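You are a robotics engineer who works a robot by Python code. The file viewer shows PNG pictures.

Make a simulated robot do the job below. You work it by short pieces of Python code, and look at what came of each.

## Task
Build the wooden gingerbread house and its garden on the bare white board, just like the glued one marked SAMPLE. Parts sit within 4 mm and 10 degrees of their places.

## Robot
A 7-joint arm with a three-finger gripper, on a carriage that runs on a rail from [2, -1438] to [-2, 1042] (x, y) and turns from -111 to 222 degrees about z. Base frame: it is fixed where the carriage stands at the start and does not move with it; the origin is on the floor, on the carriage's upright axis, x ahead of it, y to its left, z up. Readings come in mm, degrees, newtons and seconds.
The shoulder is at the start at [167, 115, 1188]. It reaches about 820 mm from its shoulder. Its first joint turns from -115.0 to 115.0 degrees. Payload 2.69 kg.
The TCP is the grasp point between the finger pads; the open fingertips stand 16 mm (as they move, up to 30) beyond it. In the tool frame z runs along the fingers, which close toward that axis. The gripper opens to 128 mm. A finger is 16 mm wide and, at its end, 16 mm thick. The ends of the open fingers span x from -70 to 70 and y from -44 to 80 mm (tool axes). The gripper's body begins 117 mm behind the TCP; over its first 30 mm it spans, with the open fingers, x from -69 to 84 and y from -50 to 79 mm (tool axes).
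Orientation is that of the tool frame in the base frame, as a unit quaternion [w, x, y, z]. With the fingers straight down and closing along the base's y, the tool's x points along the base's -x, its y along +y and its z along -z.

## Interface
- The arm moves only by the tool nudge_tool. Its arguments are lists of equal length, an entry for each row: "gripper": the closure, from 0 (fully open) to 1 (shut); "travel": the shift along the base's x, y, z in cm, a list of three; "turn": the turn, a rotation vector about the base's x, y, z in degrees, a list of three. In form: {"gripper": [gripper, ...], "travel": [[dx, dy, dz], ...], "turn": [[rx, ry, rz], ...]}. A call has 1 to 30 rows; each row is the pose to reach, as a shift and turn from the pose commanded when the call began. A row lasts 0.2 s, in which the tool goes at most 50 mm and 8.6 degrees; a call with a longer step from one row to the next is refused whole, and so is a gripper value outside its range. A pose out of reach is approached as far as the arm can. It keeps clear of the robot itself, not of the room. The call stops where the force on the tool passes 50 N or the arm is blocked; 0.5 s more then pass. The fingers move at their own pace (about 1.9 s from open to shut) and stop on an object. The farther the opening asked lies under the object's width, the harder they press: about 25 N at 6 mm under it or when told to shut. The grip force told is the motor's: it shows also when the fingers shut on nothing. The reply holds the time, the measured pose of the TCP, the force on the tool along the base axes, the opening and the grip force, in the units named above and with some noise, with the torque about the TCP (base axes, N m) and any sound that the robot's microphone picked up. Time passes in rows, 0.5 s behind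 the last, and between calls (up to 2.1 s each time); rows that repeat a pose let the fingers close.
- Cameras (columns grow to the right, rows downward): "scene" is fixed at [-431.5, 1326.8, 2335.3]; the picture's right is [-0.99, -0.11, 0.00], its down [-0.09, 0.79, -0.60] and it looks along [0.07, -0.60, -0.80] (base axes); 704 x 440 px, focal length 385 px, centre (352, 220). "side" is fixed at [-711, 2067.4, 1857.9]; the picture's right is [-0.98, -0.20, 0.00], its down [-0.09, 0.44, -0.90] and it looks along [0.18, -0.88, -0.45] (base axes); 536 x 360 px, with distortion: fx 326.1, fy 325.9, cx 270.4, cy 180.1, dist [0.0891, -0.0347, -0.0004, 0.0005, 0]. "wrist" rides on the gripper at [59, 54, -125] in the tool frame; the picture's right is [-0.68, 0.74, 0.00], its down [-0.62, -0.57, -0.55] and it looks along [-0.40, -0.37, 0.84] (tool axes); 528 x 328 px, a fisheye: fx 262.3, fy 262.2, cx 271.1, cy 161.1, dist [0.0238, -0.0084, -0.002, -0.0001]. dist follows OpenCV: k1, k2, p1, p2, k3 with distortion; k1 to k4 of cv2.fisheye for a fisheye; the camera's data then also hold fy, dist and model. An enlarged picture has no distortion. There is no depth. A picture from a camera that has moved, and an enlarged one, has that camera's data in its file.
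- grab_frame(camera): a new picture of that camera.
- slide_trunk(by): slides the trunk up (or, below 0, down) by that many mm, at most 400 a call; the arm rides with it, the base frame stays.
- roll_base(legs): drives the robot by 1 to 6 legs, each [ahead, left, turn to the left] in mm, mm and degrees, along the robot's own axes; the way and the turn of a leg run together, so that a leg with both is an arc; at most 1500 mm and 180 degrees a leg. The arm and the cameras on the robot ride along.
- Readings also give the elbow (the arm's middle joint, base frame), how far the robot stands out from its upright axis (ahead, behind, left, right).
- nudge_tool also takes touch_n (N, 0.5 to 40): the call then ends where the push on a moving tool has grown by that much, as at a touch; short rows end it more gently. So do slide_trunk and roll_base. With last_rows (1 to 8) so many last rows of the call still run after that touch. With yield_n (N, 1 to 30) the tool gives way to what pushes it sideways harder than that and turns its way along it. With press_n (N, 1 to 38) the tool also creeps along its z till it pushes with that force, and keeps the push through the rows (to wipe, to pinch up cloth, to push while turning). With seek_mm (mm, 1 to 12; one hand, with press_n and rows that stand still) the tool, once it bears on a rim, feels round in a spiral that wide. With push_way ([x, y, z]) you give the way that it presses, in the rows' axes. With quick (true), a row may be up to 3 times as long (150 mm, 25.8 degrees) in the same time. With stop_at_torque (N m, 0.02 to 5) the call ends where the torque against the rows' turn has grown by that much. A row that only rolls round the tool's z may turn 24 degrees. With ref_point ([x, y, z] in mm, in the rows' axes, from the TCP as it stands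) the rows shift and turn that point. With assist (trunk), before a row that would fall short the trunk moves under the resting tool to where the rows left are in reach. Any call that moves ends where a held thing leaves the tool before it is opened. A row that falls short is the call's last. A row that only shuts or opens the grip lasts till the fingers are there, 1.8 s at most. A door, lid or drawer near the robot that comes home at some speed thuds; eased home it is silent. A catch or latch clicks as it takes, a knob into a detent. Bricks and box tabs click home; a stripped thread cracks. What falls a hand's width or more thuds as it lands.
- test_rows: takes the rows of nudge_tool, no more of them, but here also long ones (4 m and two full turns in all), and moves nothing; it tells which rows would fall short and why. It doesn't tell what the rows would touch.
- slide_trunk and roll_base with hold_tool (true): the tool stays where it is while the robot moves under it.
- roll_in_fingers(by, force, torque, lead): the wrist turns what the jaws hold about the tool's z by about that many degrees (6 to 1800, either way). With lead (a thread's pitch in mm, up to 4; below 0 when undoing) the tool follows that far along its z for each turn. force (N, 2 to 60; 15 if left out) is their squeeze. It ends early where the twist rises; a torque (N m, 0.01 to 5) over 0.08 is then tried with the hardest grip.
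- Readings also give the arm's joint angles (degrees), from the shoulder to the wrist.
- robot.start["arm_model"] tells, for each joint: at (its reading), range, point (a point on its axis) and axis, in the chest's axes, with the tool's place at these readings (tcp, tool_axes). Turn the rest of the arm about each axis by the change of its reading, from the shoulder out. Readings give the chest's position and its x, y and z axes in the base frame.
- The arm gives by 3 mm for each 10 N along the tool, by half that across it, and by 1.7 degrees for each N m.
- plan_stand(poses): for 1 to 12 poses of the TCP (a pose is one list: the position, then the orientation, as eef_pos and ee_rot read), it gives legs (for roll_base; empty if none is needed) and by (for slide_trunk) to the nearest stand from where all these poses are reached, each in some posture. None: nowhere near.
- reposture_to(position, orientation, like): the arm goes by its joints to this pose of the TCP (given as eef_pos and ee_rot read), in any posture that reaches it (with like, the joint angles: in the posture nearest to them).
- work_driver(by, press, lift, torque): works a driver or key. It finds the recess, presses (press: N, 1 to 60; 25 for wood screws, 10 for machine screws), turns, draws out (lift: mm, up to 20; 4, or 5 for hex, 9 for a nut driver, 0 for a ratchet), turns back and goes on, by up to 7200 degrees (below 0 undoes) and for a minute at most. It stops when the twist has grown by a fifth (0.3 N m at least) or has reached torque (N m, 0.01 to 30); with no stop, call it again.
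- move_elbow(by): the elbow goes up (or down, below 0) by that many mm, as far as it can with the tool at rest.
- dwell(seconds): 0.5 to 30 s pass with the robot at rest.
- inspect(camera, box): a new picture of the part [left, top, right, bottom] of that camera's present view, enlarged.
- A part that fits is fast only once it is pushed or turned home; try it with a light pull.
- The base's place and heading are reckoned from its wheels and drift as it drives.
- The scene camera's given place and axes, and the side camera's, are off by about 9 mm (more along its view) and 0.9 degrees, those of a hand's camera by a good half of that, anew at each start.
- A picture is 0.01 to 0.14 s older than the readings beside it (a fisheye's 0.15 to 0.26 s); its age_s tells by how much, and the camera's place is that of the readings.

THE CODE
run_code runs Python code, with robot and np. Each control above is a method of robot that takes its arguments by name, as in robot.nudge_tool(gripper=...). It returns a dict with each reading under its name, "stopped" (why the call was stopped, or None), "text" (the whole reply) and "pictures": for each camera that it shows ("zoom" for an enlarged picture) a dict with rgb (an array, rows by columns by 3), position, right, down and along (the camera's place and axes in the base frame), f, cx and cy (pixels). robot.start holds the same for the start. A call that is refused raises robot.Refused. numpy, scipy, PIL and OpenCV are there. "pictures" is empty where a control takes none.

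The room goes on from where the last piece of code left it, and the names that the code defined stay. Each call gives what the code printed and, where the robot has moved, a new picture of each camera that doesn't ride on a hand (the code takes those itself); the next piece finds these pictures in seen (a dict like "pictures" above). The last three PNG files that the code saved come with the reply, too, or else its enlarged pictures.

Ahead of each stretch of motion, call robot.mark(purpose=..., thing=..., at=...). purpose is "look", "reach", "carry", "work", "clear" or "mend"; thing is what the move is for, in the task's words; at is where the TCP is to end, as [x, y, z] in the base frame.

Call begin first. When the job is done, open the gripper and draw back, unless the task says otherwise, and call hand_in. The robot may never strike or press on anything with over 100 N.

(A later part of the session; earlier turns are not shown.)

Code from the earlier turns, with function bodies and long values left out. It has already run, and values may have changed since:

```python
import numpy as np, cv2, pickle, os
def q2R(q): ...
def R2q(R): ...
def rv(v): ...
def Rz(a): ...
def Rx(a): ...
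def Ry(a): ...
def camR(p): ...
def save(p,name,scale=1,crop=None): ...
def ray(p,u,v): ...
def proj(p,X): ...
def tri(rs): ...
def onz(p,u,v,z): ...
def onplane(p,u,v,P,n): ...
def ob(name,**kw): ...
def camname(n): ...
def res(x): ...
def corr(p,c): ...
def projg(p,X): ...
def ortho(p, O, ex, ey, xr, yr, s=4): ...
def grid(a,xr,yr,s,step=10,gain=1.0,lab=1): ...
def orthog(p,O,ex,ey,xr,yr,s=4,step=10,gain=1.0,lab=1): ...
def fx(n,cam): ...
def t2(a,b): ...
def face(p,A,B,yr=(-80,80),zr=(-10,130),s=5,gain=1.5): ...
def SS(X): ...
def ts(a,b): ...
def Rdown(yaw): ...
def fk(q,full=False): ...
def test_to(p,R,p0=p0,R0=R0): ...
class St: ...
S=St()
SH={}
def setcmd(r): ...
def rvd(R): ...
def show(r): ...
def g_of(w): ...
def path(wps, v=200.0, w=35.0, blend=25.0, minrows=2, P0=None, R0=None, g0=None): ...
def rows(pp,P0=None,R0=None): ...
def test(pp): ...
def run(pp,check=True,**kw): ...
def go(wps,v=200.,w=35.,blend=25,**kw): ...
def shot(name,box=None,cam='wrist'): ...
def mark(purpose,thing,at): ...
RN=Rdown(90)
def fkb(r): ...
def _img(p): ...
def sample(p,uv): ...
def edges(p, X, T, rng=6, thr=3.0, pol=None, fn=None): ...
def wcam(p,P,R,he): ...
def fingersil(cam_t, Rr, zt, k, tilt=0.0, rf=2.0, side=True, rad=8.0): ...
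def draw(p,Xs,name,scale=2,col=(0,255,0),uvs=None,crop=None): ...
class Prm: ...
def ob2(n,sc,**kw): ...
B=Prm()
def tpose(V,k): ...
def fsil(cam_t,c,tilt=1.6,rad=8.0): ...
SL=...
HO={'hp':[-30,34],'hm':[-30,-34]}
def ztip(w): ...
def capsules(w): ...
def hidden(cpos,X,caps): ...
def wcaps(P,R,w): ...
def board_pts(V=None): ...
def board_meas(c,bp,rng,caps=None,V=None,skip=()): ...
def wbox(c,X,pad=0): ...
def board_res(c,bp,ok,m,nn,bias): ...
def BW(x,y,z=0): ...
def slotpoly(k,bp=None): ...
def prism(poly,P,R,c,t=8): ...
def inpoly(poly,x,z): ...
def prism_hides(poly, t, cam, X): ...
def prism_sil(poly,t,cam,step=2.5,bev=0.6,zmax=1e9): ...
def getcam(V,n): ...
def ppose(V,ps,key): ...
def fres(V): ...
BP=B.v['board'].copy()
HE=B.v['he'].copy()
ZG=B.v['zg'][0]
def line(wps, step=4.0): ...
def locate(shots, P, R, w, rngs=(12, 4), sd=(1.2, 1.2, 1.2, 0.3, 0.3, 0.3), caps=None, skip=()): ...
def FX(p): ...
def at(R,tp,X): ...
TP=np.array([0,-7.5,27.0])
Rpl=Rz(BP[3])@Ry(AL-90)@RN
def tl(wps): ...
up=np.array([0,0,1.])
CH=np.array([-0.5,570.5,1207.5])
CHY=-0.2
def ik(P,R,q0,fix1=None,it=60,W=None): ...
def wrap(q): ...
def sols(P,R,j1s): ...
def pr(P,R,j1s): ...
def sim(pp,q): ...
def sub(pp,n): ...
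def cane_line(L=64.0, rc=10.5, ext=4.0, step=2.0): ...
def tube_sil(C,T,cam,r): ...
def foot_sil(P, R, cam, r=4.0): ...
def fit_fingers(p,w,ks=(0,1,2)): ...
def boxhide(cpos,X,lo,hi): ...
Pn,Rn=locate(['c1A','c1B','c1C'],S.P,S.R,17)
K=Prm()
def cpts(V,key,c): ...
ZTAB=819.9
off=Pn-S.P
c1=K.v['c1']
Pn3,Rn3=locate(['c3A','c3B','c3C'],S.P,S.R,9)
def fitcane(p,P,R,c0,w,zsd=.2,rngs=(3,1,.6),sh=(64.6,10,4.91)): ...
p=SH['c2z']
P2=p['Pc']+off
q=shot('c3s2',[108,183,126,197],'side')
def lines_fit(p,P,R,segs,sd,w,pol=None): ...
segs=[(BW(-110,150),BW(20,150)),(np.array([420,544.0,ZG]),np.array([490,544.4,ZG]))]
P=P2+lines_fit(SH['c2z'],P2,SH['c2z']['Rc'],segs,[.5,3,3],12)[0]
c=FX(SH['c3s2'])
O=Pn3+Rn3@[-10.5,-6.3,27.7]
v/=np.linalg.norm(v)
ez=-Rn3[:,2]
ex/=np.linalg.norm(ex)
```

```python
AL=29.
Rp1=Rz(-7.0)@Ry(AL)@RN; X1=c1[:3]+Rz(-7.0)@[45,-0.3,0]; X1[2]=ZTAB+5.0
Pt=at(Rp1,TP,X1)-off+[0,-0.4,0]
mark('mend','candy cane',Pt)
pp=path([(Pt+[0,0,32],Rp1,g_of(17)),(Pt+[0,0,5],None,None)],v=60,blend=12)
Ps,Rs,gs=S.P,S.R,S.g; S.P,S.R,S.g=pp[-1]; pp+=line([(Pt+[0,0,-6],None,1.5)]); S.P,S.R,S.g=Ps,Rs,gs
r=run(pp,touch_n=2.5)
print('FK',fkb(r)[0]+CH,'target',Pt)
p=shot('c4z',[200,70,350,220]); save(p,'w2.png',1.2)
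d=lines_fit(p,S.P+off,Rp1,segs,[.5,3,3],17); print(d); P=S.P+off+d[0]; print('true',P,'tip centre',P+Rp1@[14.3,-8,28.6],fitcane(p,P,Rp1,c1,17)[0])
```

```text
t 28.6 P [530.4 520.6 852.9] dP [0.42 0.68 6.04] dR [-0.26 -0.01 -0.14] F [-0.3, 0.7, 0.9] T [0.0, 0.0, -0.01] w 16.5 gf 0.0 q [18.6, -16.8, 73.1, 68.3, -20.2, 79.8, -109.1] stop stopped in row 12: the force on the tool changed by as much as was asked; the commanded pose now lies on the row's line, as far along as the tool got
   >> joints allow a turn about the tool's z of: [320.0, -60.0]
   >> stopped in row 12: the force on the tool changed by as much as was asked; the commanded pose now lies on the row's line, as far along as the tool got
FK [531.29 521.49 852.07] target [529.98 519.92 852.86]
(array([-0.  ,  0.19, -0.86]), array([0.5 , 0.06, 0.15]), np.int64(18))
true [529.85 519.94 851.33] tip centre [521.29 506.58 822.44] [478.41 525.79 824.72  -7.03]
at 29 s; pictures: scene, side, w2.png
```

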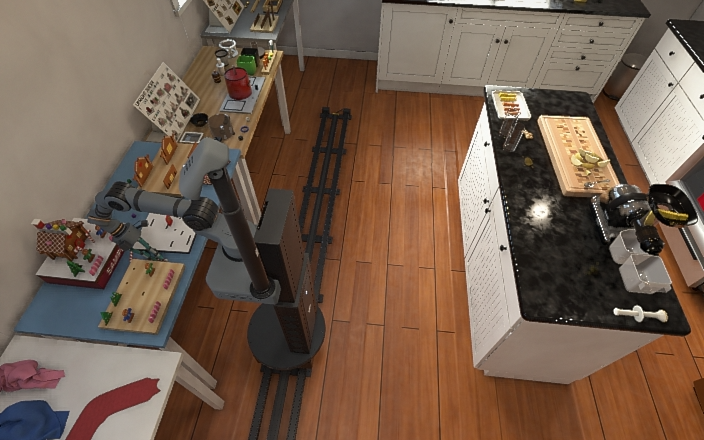

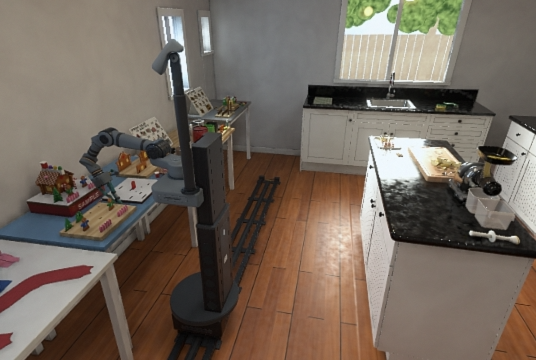

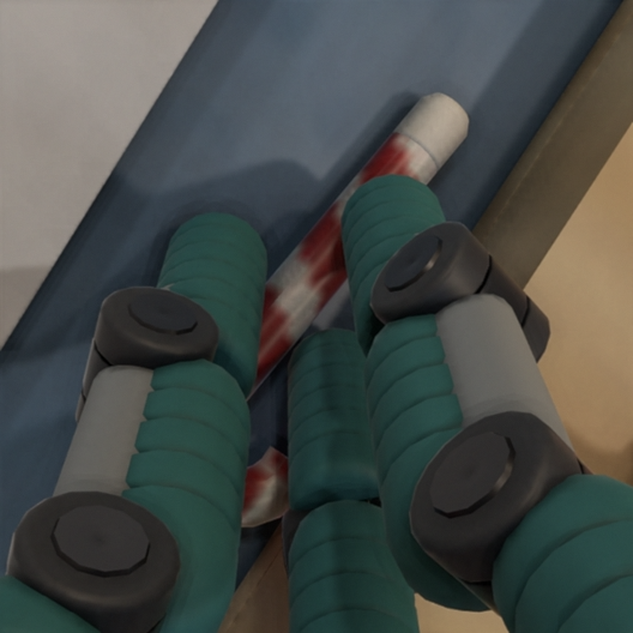

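```python
lib = r'''
def fkw(r):
    p,R=fk(np.array(r['joint angles'])); return CH+Rz(CHY)@p,Rz(CHY)@R
def run(pp,check=True,**kw):
    if check:
        t=test(pp)
        if not t.startswith('every row is in reach'): raise RuntimeError(t)
    while pp:
        k=len(pp) if len(pp)<=30 else (len(pp)+1)//2 if len(pp)<=60 else 30
        part,pp=pp[:k],pp[k:]; st=(S.P,S.R,S.g)
        r=robot.nudge_tool(**rows(part),**kw)
        S.P,S.R,S.g=part[-1][0].copy(),part[-1][1].copy(),part[-1][2]
        if r['stopped']:
            Pm=fkw(r)[0]; al=[st]+part; best=1e9
            for a,b in zip(al[:-1],al[1:]):
                d=b[0]-a[0]; f=np.clip((Pm-a[0])@d/max(d@d,1e-9),0,1); e=np.linalg.norm(a[0]+f*d-Pm)
                if e<best: best=e; S.P=a[0]+f*d; S.R=rv(rvd(b[1]@a[1].T)*f)@a[1]; S.g=b[2]
            print('cmd now',S.P,'short of the end by',part[-1][0]-S.P); show(r); return r
        show(r)
    return r
def show(r):
    S.last=r; S.log.append({k:v for k,v in r.items() if k!='pictures'})
    P=np.array(r['eef_pos']); Pf,Rf=fkw(r)
    print('t',r['time'],'P',P,'fk-cmd',Pf-S.P,rvd(Rf@S.R.T),'F',r['ft_force'],'T',r['wrist_torque'],'w',r['width'],'gf',r['grip_force'],'q',r['joint angles'])
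    std=('time','eef_pos','ee_rot','ft_force','wrist_torque','width','grip_force','joint angles','elbow','trunk travel','robot x','stands out','chest','joints allow')
    for l in r['text'].split('\n'):
        if l.strip() and not l.startswith(std): print('   >>',l[:200])
def then(pp,fn):
    st=(S.P,S.R,S.g); S.P,S.R,S.g=pp[-1]
    try: return pp+fn()
    finally: S.P,S.R,S.g=st
'''
open('lib11.py','w').write(lib); exec(lib)
S.P=np.r_[Pt[:2],852.0]; S.R=Rp1
r=run([(S.P+[0,0,-1.2],S.R,g_of(14)),(S.P+[0,0,-2.2],S.R,g_of(7)),(S.P+[0,0,-2.2],S.R,g_of(7))])
p=shot('c5z',[200,70,350,220]); save(p,'w2.png',1.2); print(fit_fingers(p,13))
d=lines_fit(p,S.P+off,Rp1,segs,[.5,3,3],13); P=S.P+off+d[0]; print('true',P,'tip centre',P+Rp1@[12.7,-7.2,28.3],fitcane(p,P,Rp1,c1,13)[0])
```

```text
t 29.6 P [529.3 519.9 853. ] fk-cmd [ 1.65 -1.16  1.53] [-0.2  -0.05 -0.1 ] F [-0.4, -0.4, 2.7] T [0.0, 0.04, -0.01] w 12.4 gf 12.6 q [18.6, -16.7, 73.3, 68.0, -20.3, 79.9, -109.2]
{0: array([-0.07, 14.39, 28.19]), 1: array([-12.58,  -6.75,  28.21]), 2: array([12.35, -6.59, 28.21])}
true [529.43 519.97 850.67] tip centre [520.51 508.27 822.43] [477.85 525.54 824.73  -6.99]
at 30 s; pictures: scene, side, w2.png
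```

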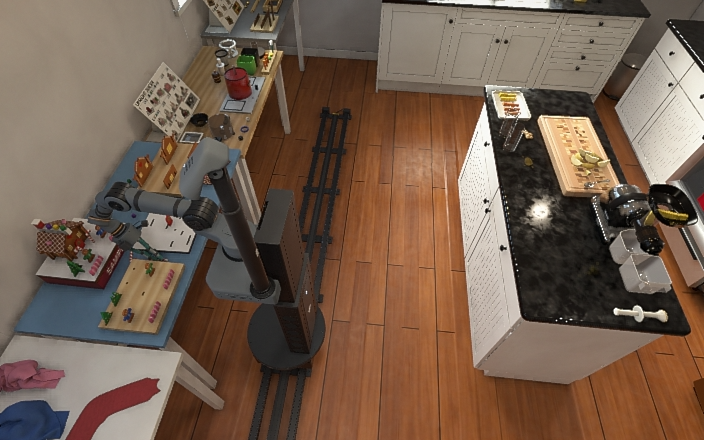

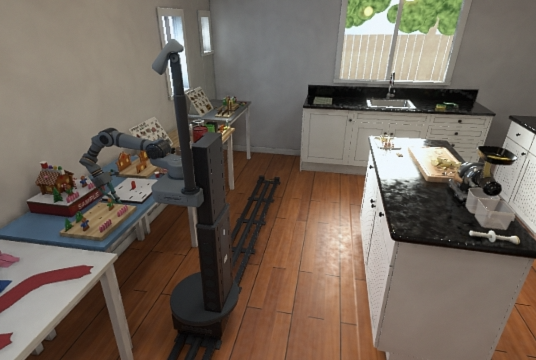

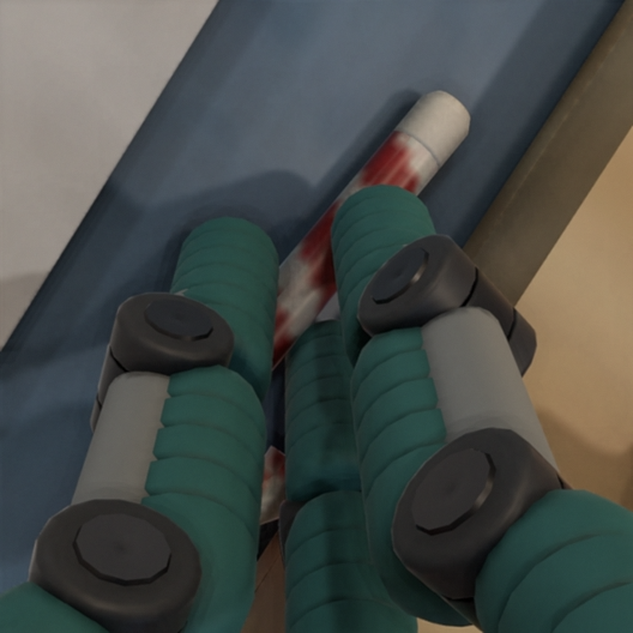

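```python
Rpl=Rz(BP[3])@Ry(AL-90)@RN
mark('carry','candy cane',at(Rpl,TP,BW(-30,-34,34)))
r=go([(S.P+[0,-0.5,10],None,None,30),(S.P+[0,-10,60],None,None,90)],blend=15)
p=shot('c6z',[200,70,350,220]); q=shot('c6s',[102,178,132,200],'side')
save(np.hstack([p['rgb'],cv2.resize(q['rgb'],(792,528))]),'w1.png',1)
```

```text
t 31.2 P [529.4 510.  912.5] fk-cmd [ 0.43 -1.99  0.29] [-0.21 -0.03 -0.23] F [0.8, -0.6, 0.5] T [-0.02, -0.04, 0.01] w 12.4 gf 12.4 q [19.8, -16.9, 64.1, 72.8, -22.9, 85.5, -111.7]
at 31 s; pictures: scene, side, w1.png
```

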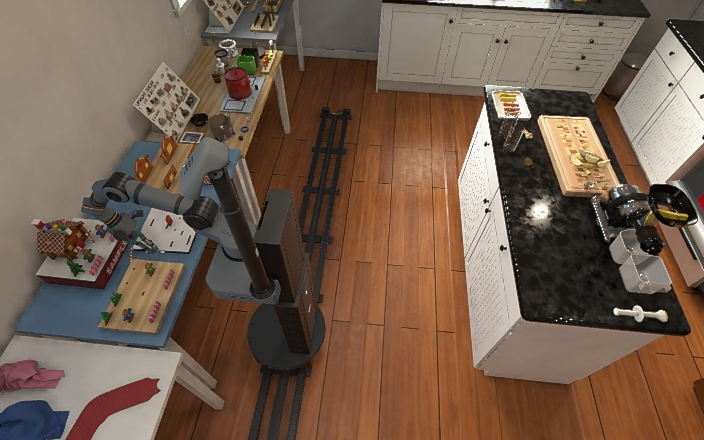

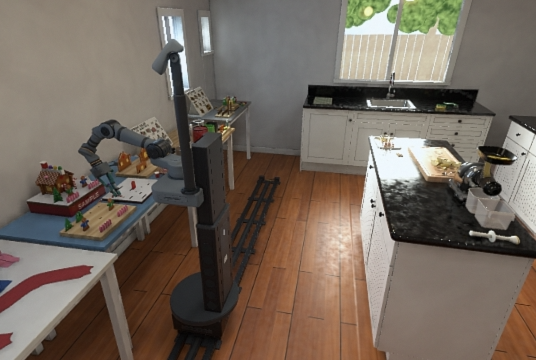

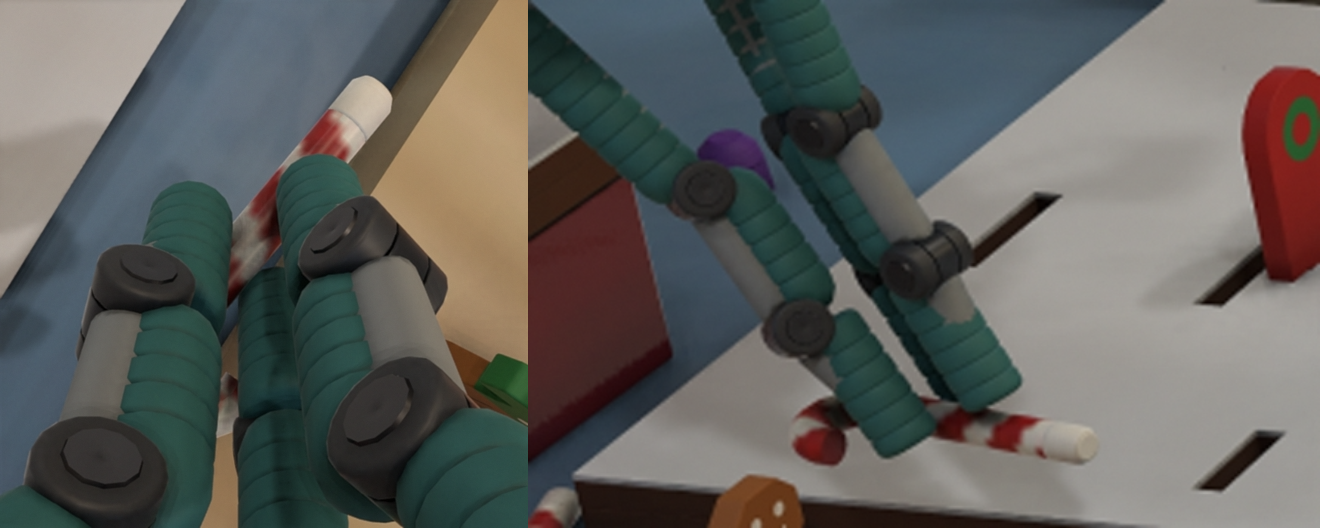

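```python
Pg=np.array([529.43,519.97,850.67]); FT=Rp1.T@(np.array([477.85,525.54,824.73])-Pg); RCT=Rp1.T@Rz(-6.99)
print(FT)
Rup=Rz(BP[3])@np.array([[0,0,1],[0,1,0],[-1,0,0.]]).T@np.eye(3)
Rup=Rz(BP[3])@np.array([[0,0,-1],[0,1,0],[1,0,0.]])
Rpl=Rup@RCT.T; print(rvd(Rpl@(Rz(BP[3])@Ry(AL-90)@RN).T))
q0=np.array(S.last['joint angles'])
cand={}
for rx in (-10,-14,-18,-22,-26,-30):
  for ry in (-10,-22):
    mid=Rx(rx)@Ry(ry)@RN
    w=[(at(mid,TP,[497,410,950]),mid),(at(Rpl,FT,BW(-30,-34,40)),Rpl),(at(Rpl,FT,BW(-30,-34,12)),None,None,60)]
    pp=path(w,w=22,blend=30); cand[rx,ry]=pp
    t=robot.test_rows(**rows(sub(pp,28)+[(at(Rpl,FT,BW(-30,-34,-12)),Rpl,.9)]))['text']
    print(rx,ry,len(pp),t[:150])
```

```text
[ 0.76 32.79 47.84]
[ 0.01  0.   -0.  ]
-10 -10 26 every row is in reach
-10 -22 26 every row is in reach
-14 -10 26 every row is in reach
-14 -22 26 every row is in reach
-18 -10 27 every row is in reach
-18 -22 27 every row is in reach
-22 -10 28 every row is in reach
-22 -22 28 every row is in reach
-26 -10 29 every row is in reach
-26 -22 29 would fall short: row 19, 20, 21, 22, 23, 24, 25, 26, 27, 28, 29 (row 19: the arm would meet the robot's body; short by 10.0 mm and 3.0 degrees; anoth
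-30 -10 29 every row is in reach
-30 -22 30 would fall short: row 20, 21, 22, 23, 24, 25, 26, 27, 28, 29 (row 20: the arm would meet the robot's body; short by 9.0 mm and 4.0 degrees; another po
at 31 s; pictures: scene, side
```

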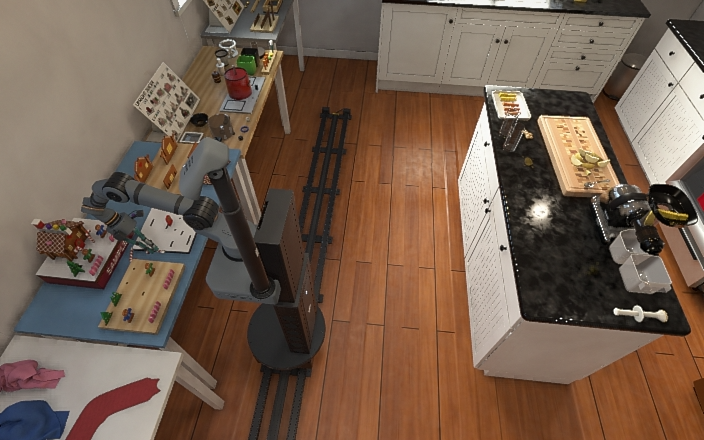

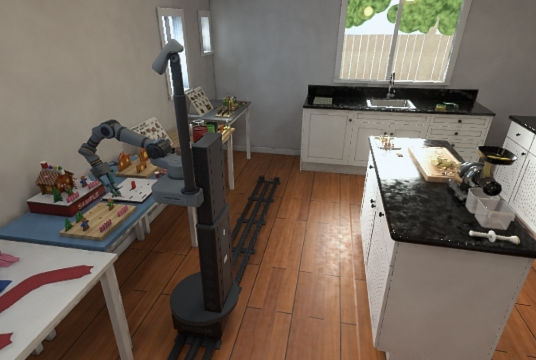

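```python
r=run(cand[-14,-10])
p=shot('c7'); save(p,'w1.png',2)
```

```text
t 37.5 P [475.8 297.7 903.8] fk-cmd [ 1.87 -1.01  0.51] [0.28 0.03 0.14] F [0.8, -0.1, -0.2] T [-0.02, 0.02, -0.02] w 12.4 gf 12.6 q [-14.7, 100.7, 70.3, 108.3, -69.4, -71.7, -68.2]
at 38 s; pictures: scene, side, w1.png
```

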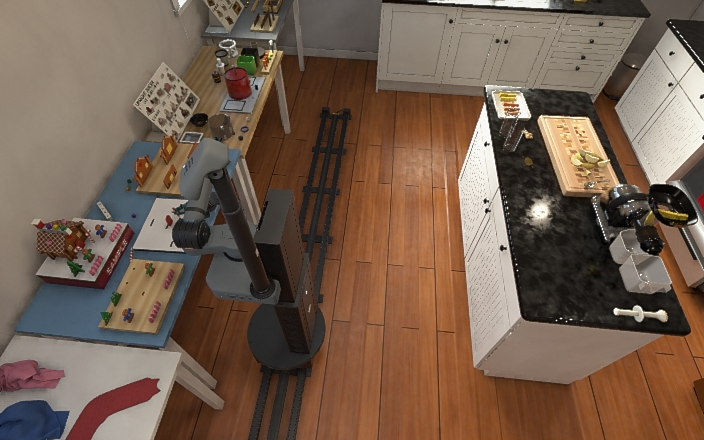

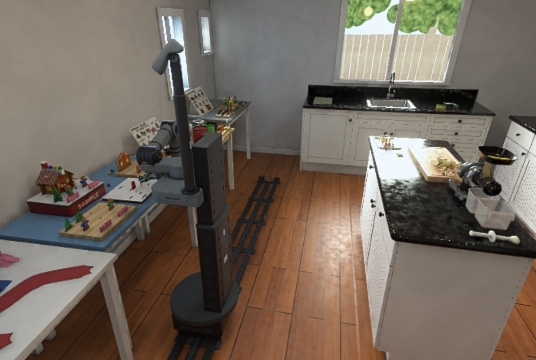

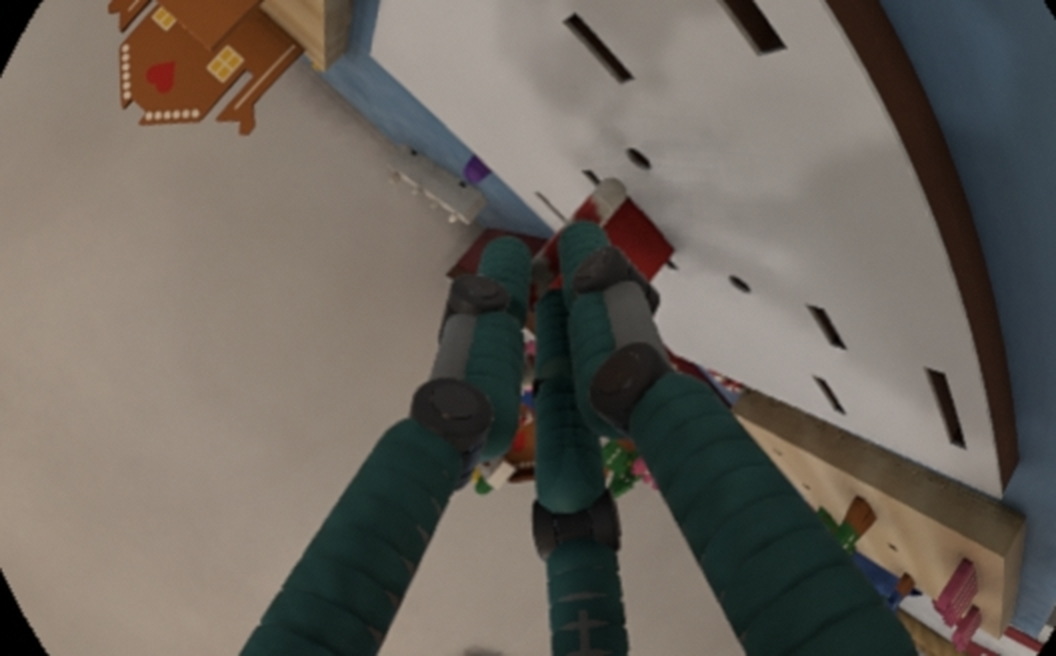

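```python
lib = r'''
def zoomat(name,cam,X,half):
    base=corr(robot.start['pictures'][cam],B.v[cam])
    if cam=='side':
        c=(np.array(X)-base['position'])@camR(base); x,y=c[:2]/c[2]; r2=x*x+y*y; k=base['dist']; d=1+k[0]*r2+k[1]*r2*r2; u,v=base['cx']+base['f']*x*d,base['cy']+base['f']*y*d; a=1.5
    else: u,v=proj(base,X)[0]; a=1.6
    p=shot(name,[u-half*a,v-half,u+half*a,v+half],cam); _img(p); return FX(p)
def cane_sil(P,R,c,full=True):
    C,T=cane_line(64.6,10,ext=2); X,T=tube_sil(P+C@R.T,T@R.T,c['position'],4.91); X2,T2=foot_sil(P,R,c['position'],4.1); return np.vstack([X,X2]),np.vstack([T,T2])
def crop_at(c,X,Xs,scale,h,uvs=None):
    o=projg(c,X)[0]*scale; return draw(c,Xs,None,scale,uvs=uvs,crop=(int(o[0]-h),int(o[1]-h),int(o[0]+h),int(o[1]+h)))
def holepoly(k): return [BW(HO[k][0]+5.5*np.cos(a),HO[k][1]+5.5*np.sin(a)) for a in np.radians(np.arange(0,361,20))]
def measure_cane(tag,hole,FT,RCT):
    shot(tag+'A',[265,0,400,135]); shot(tag+'B',[345,110,510,255]); shot(tag+'C',[175,0,330,125]); pw=shot(tag+'z',[255,55,345,145]); _img(pw)
    Pn,Rn=locate([tag+'A',tag+'B',tag+'C',tag+'z'],S.P,S.R,12.5,rngs=(16,6,3),caps=[(S.P+S.R@FT,S.P+S.R@(FT+RCT@[45,0,0]),7),(BW(2,-10,5),BW(2,10,5),12)])
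    X0=Pn+Rn@FT; cs=[wcam(pw,Pn,Rn,HE),zoomat(tag+'sc','scene',X0+[0,0,25],18),zoomat(tag+'si','side',X0+[0,0,25],14)]
    L=Prm(); L.add('c',np.zeros(6),[1.5,1.5,1.5,3,2,2])
    def pose(V): return Pn+Rn@(FT+RCT@V['c'][:3]),Rn@RCT@rv(V['c'][3:])
    for rng in (2.5,1.2,.8):
        M=[]
        for c in cs:
            X,T=cane_sil(*pose(L.v),c); sc=c['f']/np.linalg.norm(X[0]-c['position']); ok,m,nn=edges(c,X,T,rng=max(2,rng*sc),thr=3); ok&=~hidden(c['position'],X,[(a,b,r-1) for a,b,r in wcaps(Pn,Rn,12)]); M.append((c,ok,m,nn,max(.6,.15*sc)))
        L.solve(lambda V:np.concatenate([((proj(c,cane_sil(*pose(V),c)[0])-m)*nn).sum(1)[ok]/sg for c,ok,m,nn,sg in M]),loss='cauchy')
    P,R=pose(L.v); print('cane',L.v['c'],L.sd['c'],[int(m[1].sum()) for m in M]); print('to hole',BW(*HO[hole])-P,'axis',R[:,0],'hook',R[:,1])
    save(np.hstack([crop_at(c,P+[0,0,z],[[x] for x in cane_sil(P,R,c)[0]]+[holepoly(hole)],s,260,m[2][m[1]]) for c,m,s,z in zip(cs,M,(1.5,2,2),(0,25,25))]),'o1.png')
    return Pn,Rn,P,R
'''
open('lib12.py','w').write(lib); exec(lib)
Pn,Rn,Pf,Rf=measure_cane('c7','hm',FT,RCT)
```

```text
locate [-0.52 -0.03  1.22 -0.35 -0.12  0.09] sd [0.05 0.04 0.06 0.02 0.02 0.02] n [37, 89, 44, 26] med 1.01
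cane [-0.1   0.29  0.24 -2.94  0.02 -0.18] [0.09 0.04 0.06 0.3  0.1  0.1 ] [32, 68, 68]
to hole [  0.66   0.02 -13.17] axis [-0.  0.  1.] hook [ 0.02  1.   -0.  ]
at 38 s; pictures: o1.png
```

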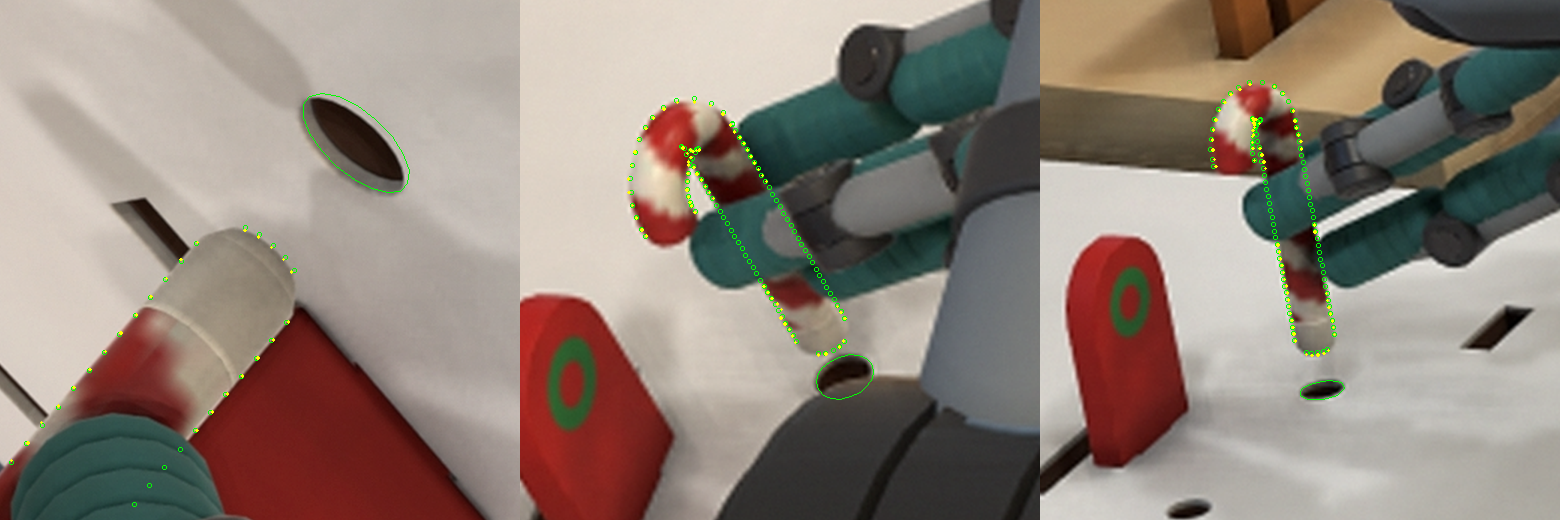

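```python
P0=S.P.copy()
pp=line([(P0+[.7,0,-8],None,4),(P0+[.7,0,-26.5],None,2.5)])
r=run(pp,touch_n=3.5)
print(S.P-P0)
p=shot('c8z',[255,55,345,145]); q=zoomat('c8s','side',BW(-30,-34,30),14)
save(np.hstack([p['rgb'],cv2.resize(q['rgb'],(792,528))]),'w1.png',1)
```

```text
cmd now [476.27 298.04 881.76] short of the end by [ 0.    0.   -5.55]
t 40.2 P [475.6 298.3 881.4] fk-cmd [ 0.89 -1.37  0.  ] [ 0.29  0.06 -0.03] F [-0.1, -0.4, -0.2] T [0.01, -0.01, 0.02] w 12.4 gf 12.3 q [-14.0, 100.1, 74.4, 105.7, -68.5, -71.7, -69.9]
   >> stopped in row 11: the force on the tool changed by as much as was asked; the commanded pose now lies on the row's line, as far along as the tool got
[  0.7    0.   -20.95]
at 40 s; pictures: scene, side, w1.png
```

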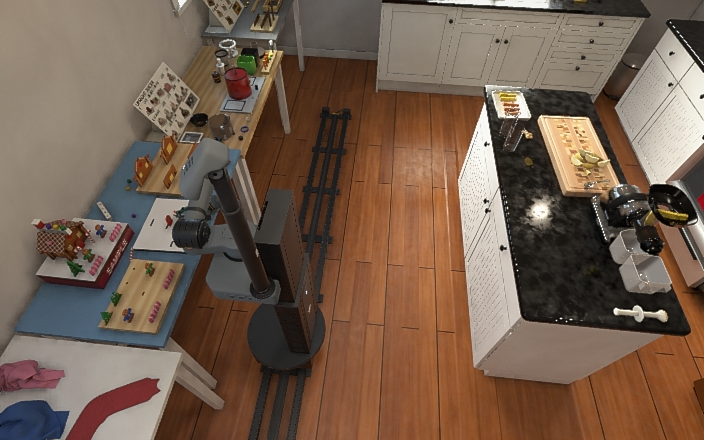

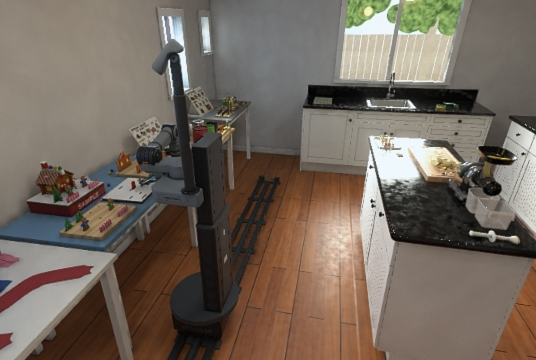

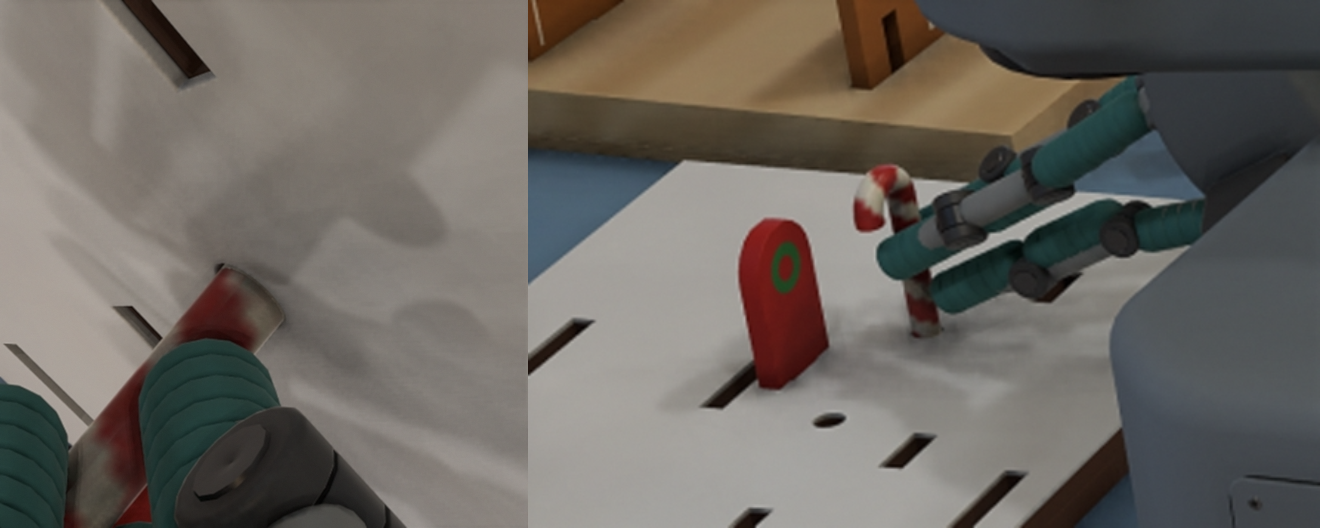

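```python
lib = r'''
def smoothstep(n,a=0.,b=1.,ramp=.2):
    t=np.clip((np.arange(1,n+1)/n-a)/(b-a),0,1); x=np.linspace(0,1,401); v=np.minimum(1,np.minimum(x,1-x)/ramp); c=np.r_[0,np.cumsum((v[1:]+v[:-1])/2)]; return np.interp(t,x,c/c[-1])
def addroll(pp,phi,a=0.,b=1.):
    f=smoothstep(len(pp),a,b); return [(p[0],p[1]@Rz(phi*k),p[2]) for p,k in zip(pp,f)]
def maxstep(pp):
    al=[(S.P,S.R)]+pp; return max(np.linalg.norm(b[0]-a[0]) for a,b in zip(al,al[1:])).round(1),max(np.linalg.norm(rvd(b[1]@a[1].T)) for a,b in zip(al,al[1:])).round(1)
def turn_about(C,ang,n):
    return [(C+Rz(ang*k)@(S.P-C),Rz(ang*k)@S.R,S.g) for k in smoothstep(n,ramp=.12)]
'''
open('lib13.py','w').write(lib); exec(lib)
YB=BP[3]
res={}
for yaw in (-90,-30):
    Rt=Rdown(yaw+YB); mid=Rx(-14)@Ry(-10)@RN
    Ph=BW(-33.7,-24,52+28.5+32)
    first=[(S.P,S.R,g_of(20))]
    w=[(S.P-S.R[:,2]*22,None,None,60),(at(Rpl,TP,BW(-60,-30,85)),Rx(-4)@Ry(-48)@RN,g_of(30)),(Ph+[-15,0,18],mid),(Ph,Rdown(90+YB))]
    pp=path(w,w=14.5,blend=25,g0=g_of(20)); pp=first+addroll(pp,90-yaw,.12,1)
    tw=then(pp[-1:],lambda:line([(Ph-[0,0,32],None,40)])); tw=then(tw,lambda:turn_about(BW(-30,-34),180,6))
    print(yaw,len(pp),maxstep(pp),robot.test_rows(**rows(sub(pp,22)+tw[1:]))['text'][:200]); res[yaw]=pp
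```

```text
-90 29 (np.float64(10.5), np.float64(9.5)) every row is in reach
-30 29 (np.float64(10.5), np.float64(6.6)) would fall short: row 29 (row 29: joint 7 at its end (1 is at the shoulder); short by 2.0 mm and 9.0 degrees; another posture of the arm reaches the last pose; with assist the robot looks for a place
at 40 s; pictures: scene, side
```

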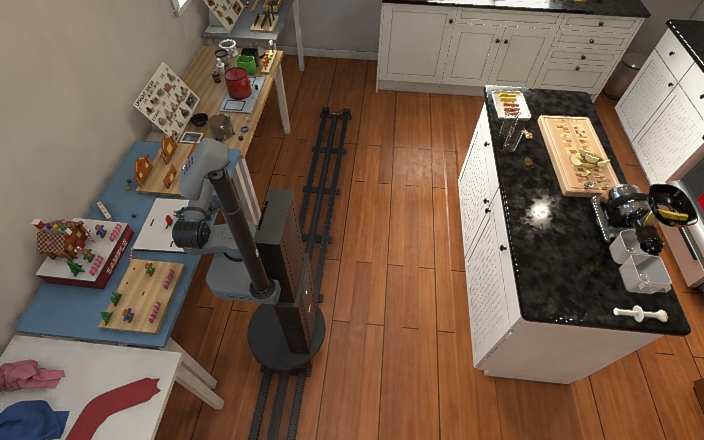

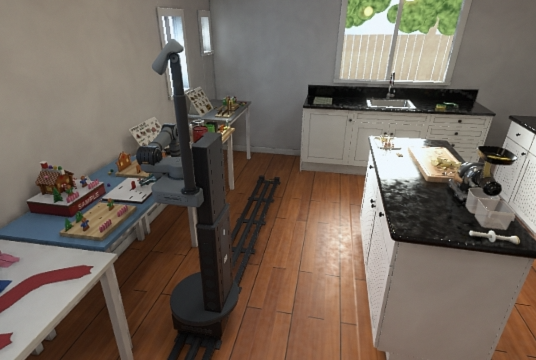

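```python
mark('clear','candy cane',S.P-S.R[:,2]*24)
pp=[(S.P,S.R,g_of(20))]+path([(S.P-S.R[:,2]*24,None,None,70)],g0=g_of(20),blend=10)
r=run(pp)
mark('reach','candy cane',Ph-[0,0,32])
w=[(at(Rpl,TP,BW(-62,-30,85)),Rx(-4)@Ry(-48)@RN,g_of(30)),(Ph+[-15,0,18],mid),(Ph,Rdown(90+YB))]
pp=addroll(path(w,w=12.8,blend=20),180,.0,1); print(len(pp),maxstep(pp))
r=run(pp)
p=shot('c9z',[200,50,350,200]); q=zoomat('c9s','side',BW(-30,-34,50),16); q2=zoomat('c9c','scene',BW(-30,-34,50),20)
save(np.hstack([p['rgb'],cv2.resize(q['rgb'],(792,528))]),'w1.png',1.1)
```

```text
t 41.6 P [455.6 298.7 893.9] fk-cmd [ 1.18 -1.03 -0.19] [ 0.28  0.12 -0.14] F [-0.6, -0.1, -0.1] T [0.02, 0.01, 0.05] w 20.5 gf 0.0 q [-12.9, 102.8, 72.0, 108.5, -72.0, -71.6, -70.4]
29 (np.float64(7.4), np.float64(8.0))
t 47.9 P [498.1 308.3 949.9] fk-cmd [ 0.96 -1.32 -0.49] [ 0.07  0.02 -0.24] F [-0.1, 0.2, 0.1] T [-0.01, 0.0, 0.0] w 29.2 gf 0.0 q [18.3, 17.9, 38.7, 109.2, -9.5, 37.3, 42.2]
at 48 s; pictures: scene, side, w1.png
```

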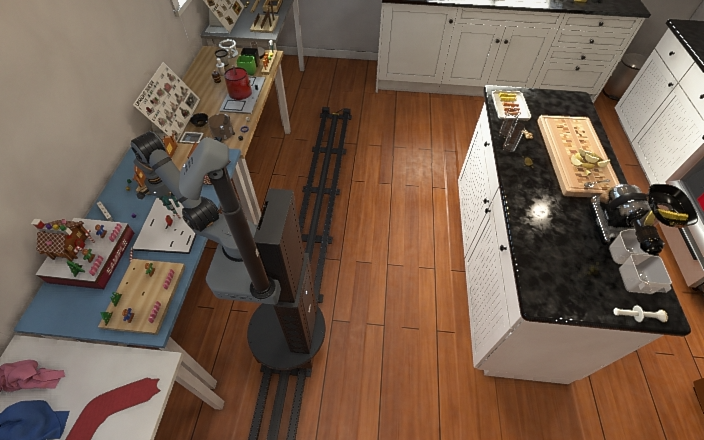

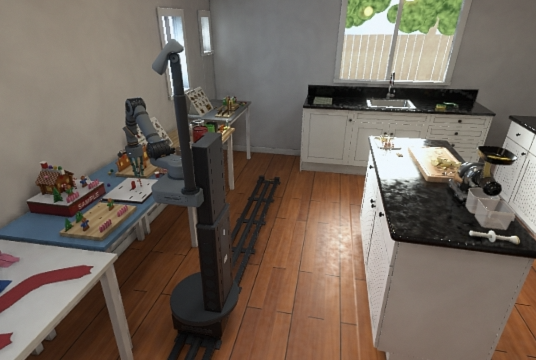

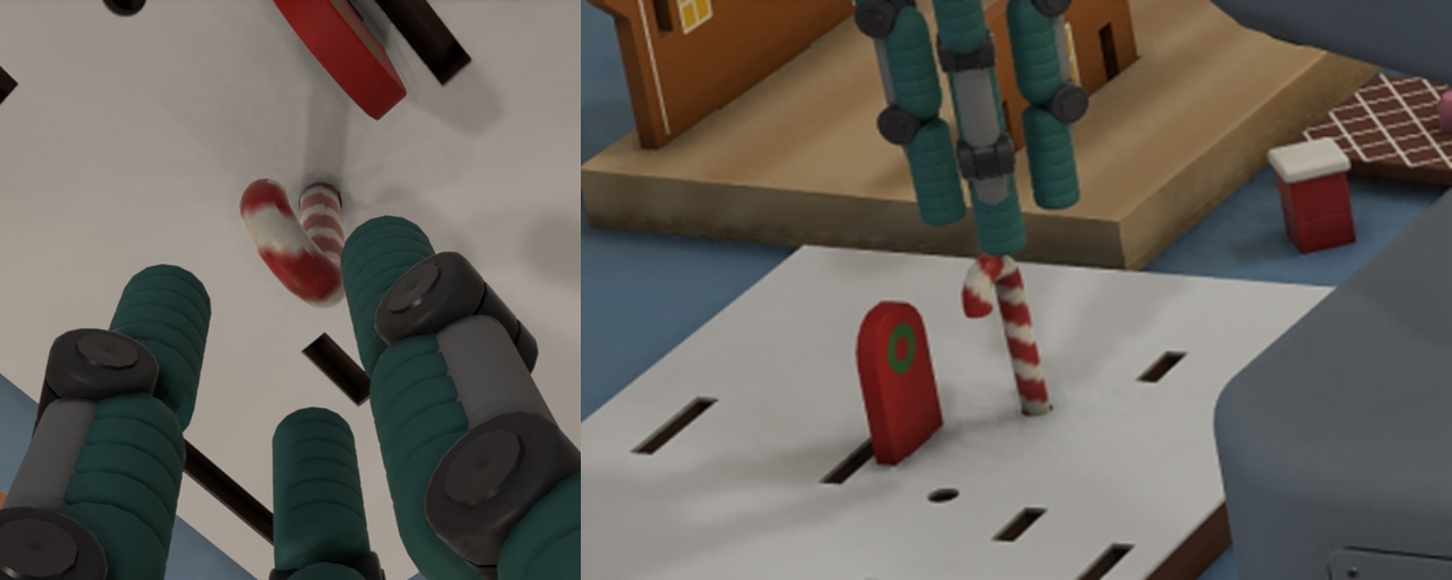

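```python
lib = r'''
def autoshots(tag,P,R,pts=None,half=62,maxn=4):
    # enlargements of the slots that show from here
    c=wcam(shot(tag),P,R,HE); X=np.array([BW(*v[:2]) for v in list(SL.values())+list(HO.values())]+[BW(a*130,b*150) for a in(1,-1) for b in(1,-1)]); uv=projg(c,X)
    ok=(uv[:,0]>25)&(uv[:,0]<503)&(uv[:,1]>8)&(uv[:,1]<320)&~hidden(c['position'],X,wcaps(P,R,S.last['width']))&(((X-c['position'])@c['along'])>20); names=[]
    while ok.any() and len(names)<maxn:
        U=uv[ok]; cnt=[(np.abs(U-u).max(1)<half*1.25).sum() for u in U]; m=np.abs(U-U[int(np.argmax(cnt))]).max(1)<half*1.25; lo=U[m].min(0)-32; hi=U[m].max(0)+32
        n=tag+'_%d'%len(names); shot(n,[max(lo[0],0),max(lo[1],0),min(hi[0],528),min(hi[1],328)]); names.append(n); ok[np.where(ok)[0][m]]=False
    return names
def fit_cane(cs,P0,R0,caps,sd=(1,1,1,6,5,5),rngs=(5,2.5,1.2,.8)):
    L=Prm(); L.add('c',np.zeros(6),sd)
    def pose(V): return P0+R0@V['c'][:3],R0@rv(V['c'][3:])
    for rng in rngs:
        M=[]
        for c in cs:
            P,R=pose(L.v); X,T=cane_sil(P,R,c); sc=c['f']/np.linalg.norm(X[0]-c['position']); ok,m,nn=edges(c,X,T,rng=max(2,rng*sc),thr=3); ok&=~hidden(c['position'],X,caps)&(X[:,2]>BP[2]+1); M.append((c,ok,m,nn,max(.6,.15*sc)))
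        L.solve(lambda V:np.concatenate([((proj(c,cane_sil(*pose(V),c)[0])-m)*nn).sum(1)[ok]/sg for c,ok,m,nn,sg in M]),loss='cauchy')
    P,R=pose(L.v); print('cane',L.v['c'],L.sd['c'],[int(m[1].sum()) for m in M])
    save(np.hstack([crop_at(c,P+R@[45,5,0],[[x] for x in cane_sil(P,R,c)[0]],1.6,200) for c in cs]),'o1.png')
    return P,R
'''
open('lib14.py','w').write(lib); exec(lib)
Pn,Rn=locate(autoshots('c9',S.P,S.R),S.P,S.R,29,caps=[(BW(2,-10,5),BW(2,-10,45),12),(BW(2,10,5),BW(2,10,45),12)],skip=['door','hm'])
Pc,Rc=fit_cane([wcam(SH['c9z'],Pn,Rn,HE),q,q2],BW(-30,-34,-9),Rup@Rz(5),wcaps(Pn,Rn,29))
print('crook centre',Rz(YB).T@(Pc+Rc@[64.6,10,0]-BP[:3]),'top',(Pc+Rc@[79.5,10,0])[2]-BP[2])
```

```text
locate [-2.28 -1.81 -1.82  0.09 -0.01  0.16] sd [0.12 0.11 0.06 0.04 0.05 0.02] n [78, 62, 18, 5] med 0.22
cane [-0.94  0.24 -0.17 -4.18  0.27 -2.44] [0.12 0.1  0.07 0.26 0.09 0.12] [59, 81, 48]
crook centre [-28.9  -21.    54.13] top 69.01215693439804
at 48 s; pictures: o1.png
```

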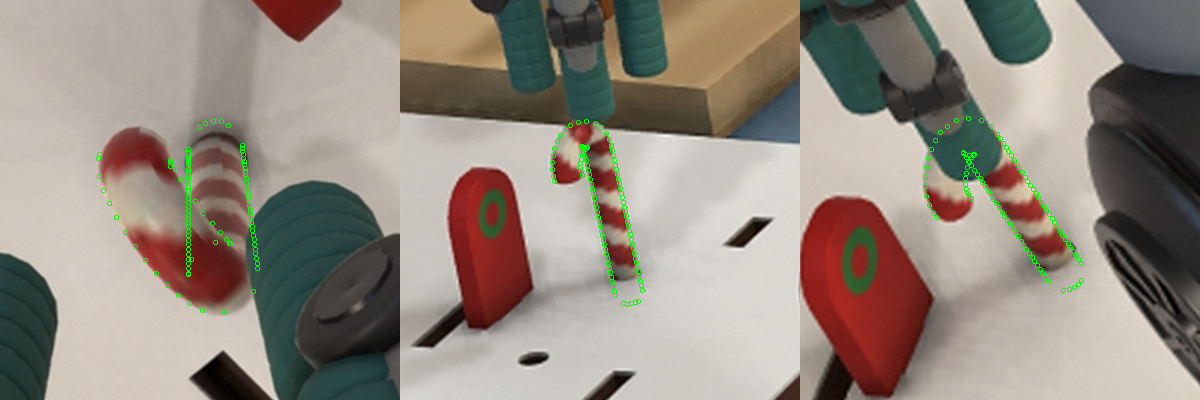

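```python
off=Pn-S.P
Pt=BW(-29.5-3.6,-23,49+28.5)-off
pp=path([(Pt+[0,0,18],None,None),(Pt,None,None)],v=70,blend=12); pp+=[(Pt,S.R,g_of(13))]
r=run(pp)
p=shot('c10z',[200,70,350,220]); save(p,'w1.png',1.2)
if r['grip_force']>3 and np.linalg.norm(r['ft_force'])<4:
    mark('work','candy cane',BW(-26.4,-45,77.5))
    C=BW(-30,-34)-np.array([-1.6,-0.9,0])
    pp=turn_about(BW(-30,-34)-off,180,25); f=smoothstep(25)
    pp=[(a[0]+k*(off-np.array([-1.2,-.3,off[2]])),a[1],a[2]) for a,k in zip(pp,f)]
    print(maxstep(pp)); r=run(pp)
    p=shot('c11z',[200,70,350,220]); q=zoomat('c11s','side',BW(-30,-34,40),16)
    save(np.hstack([p['rgb'],cv2.resize(q['rgb'],(792,528))]),'w2.png',1)
```

```text
t 49.6 P [499.  312.5 917.8] fk-cmd [ 1.21 -0.39  0.15] [ 0.    0.02 -0.05] F [-0.8, -0.2, -0.8] T [-0.02, 0.02, -0.01] w 16.1 gf 8.6 q [17.3, 18.5, 43.9, 109.1, -8.0, 31.3, 44.1]
(np.float64(1.7), np.float64(8.2))
t 54.9 P [506.4 288.8 918.3] fk-cmd [ 1.98 -1.14  0.45] [ 0.05 -0.1  -0.33] F [1.0, -0.5, -0.1] T [0.04, -0.07, 0.0] w 16.1 gf 8.3 q [42.2, -14.2, 45.7, 104.3, -8.7, 34.7, -128.9]
at 55 s; pictures: scene, side, w1.png, w2.png
```

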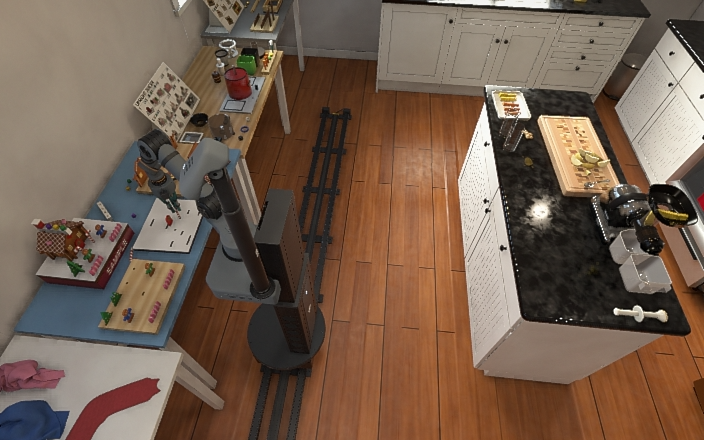

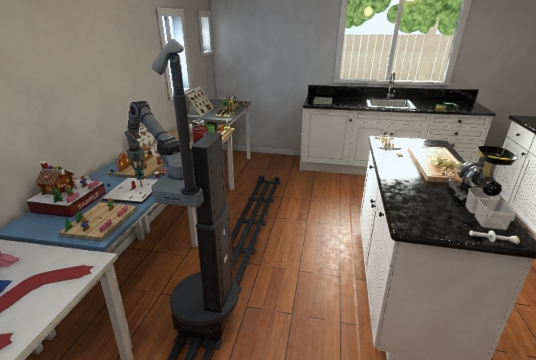

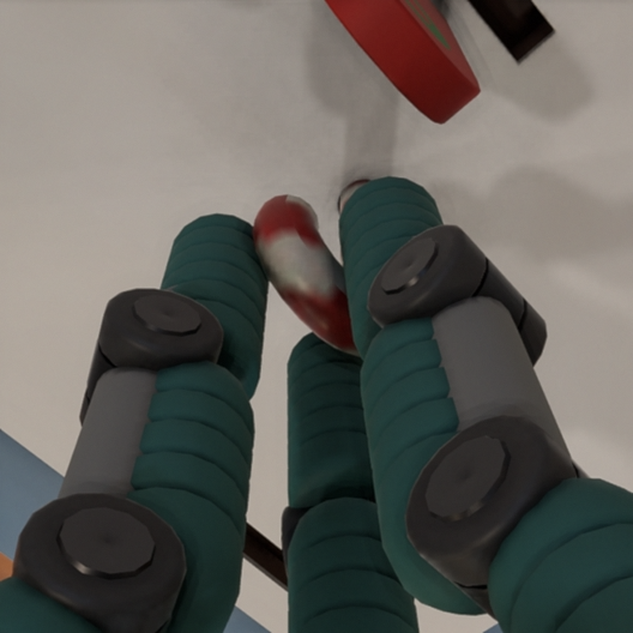

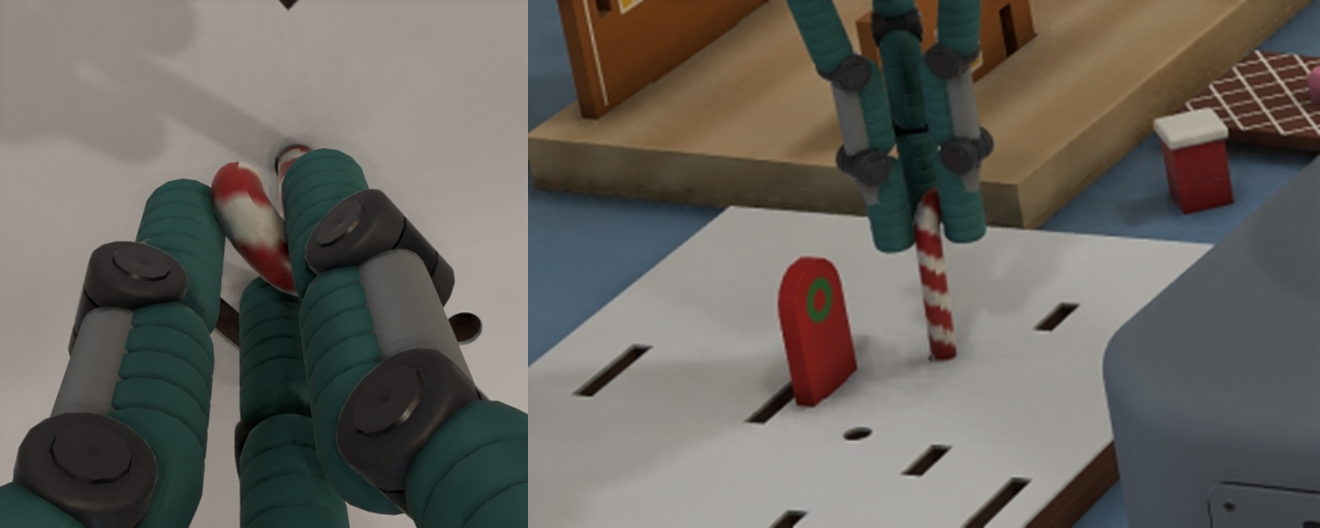

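```python
c2=K.v['c2'].copy(); c2[2]=824.75
Rp2=Rz(c2[3])@Ry(AL)@RN; X2=c2[:3]+Rz(c2[3])@[45,0,0]
mark('clear','candy cane',S.P+[0,0,36])
P0=S.P.copy()
r=run([(P0,S.R,g_of(27))]+path([(P0+[0,0,36],None,None,110)],g0=g_of(27),blend=10))
mark('reach','candy cane',at(Rp2,TP,X2))
Ph=at(Rp2,TP,X2+32*up)
pp=path([(S.P+[25,45,12],Rz(15)@S.R),(Ph+[-8,-10,35],Rp2,g_of(17)),(Ph,None,None,80)],w=34,blend=22); print(len(pp),maxstep(pp))
r=run(pp)
p=shot('e1'); save(p,'w1.png',1.6)
p=shot('e1z',[200,70,350,220]); q=zoomat('e1s','side',BW(-30,-34,40),16); q2=zoomat('e1c','scene',BW(-30,-34,40),20)
save(np.hstack([p['rgb'],cv2.resize(q2['rgb'],(845,528))]),'w2.png',1)
```

```text
t 56.8 P [506.8 288.5 954.8] fk-cmd [ 0.13 -0.68  0.06] [ 0.    0.01 -0.28] F [-0.5, 0.5, -0.6] T [0.0, 0.02, 0.0] w 26.8 gf 0.0 q [42.2, -14.2, 40.2, 104.5, -10.6, 41.0, -130.5]
20 (np.float64(22.7), np.float64(6.8))
t 61.2 P [652.5 527.3 884. ] fk-cmd [ 1.48 -1.06  0.24] [ 0.12 -0.05 -0.47] F [0.7, -0.1, 0.4] T [-0.03, 0.01, 0.0] w 16.9 gf 0.2 q [12.9, -29.8, 61.6, 88.2, -60.4, 47.1, -152.9]
at 61 s; pictures: scene, side, w1.png, w2.png
```

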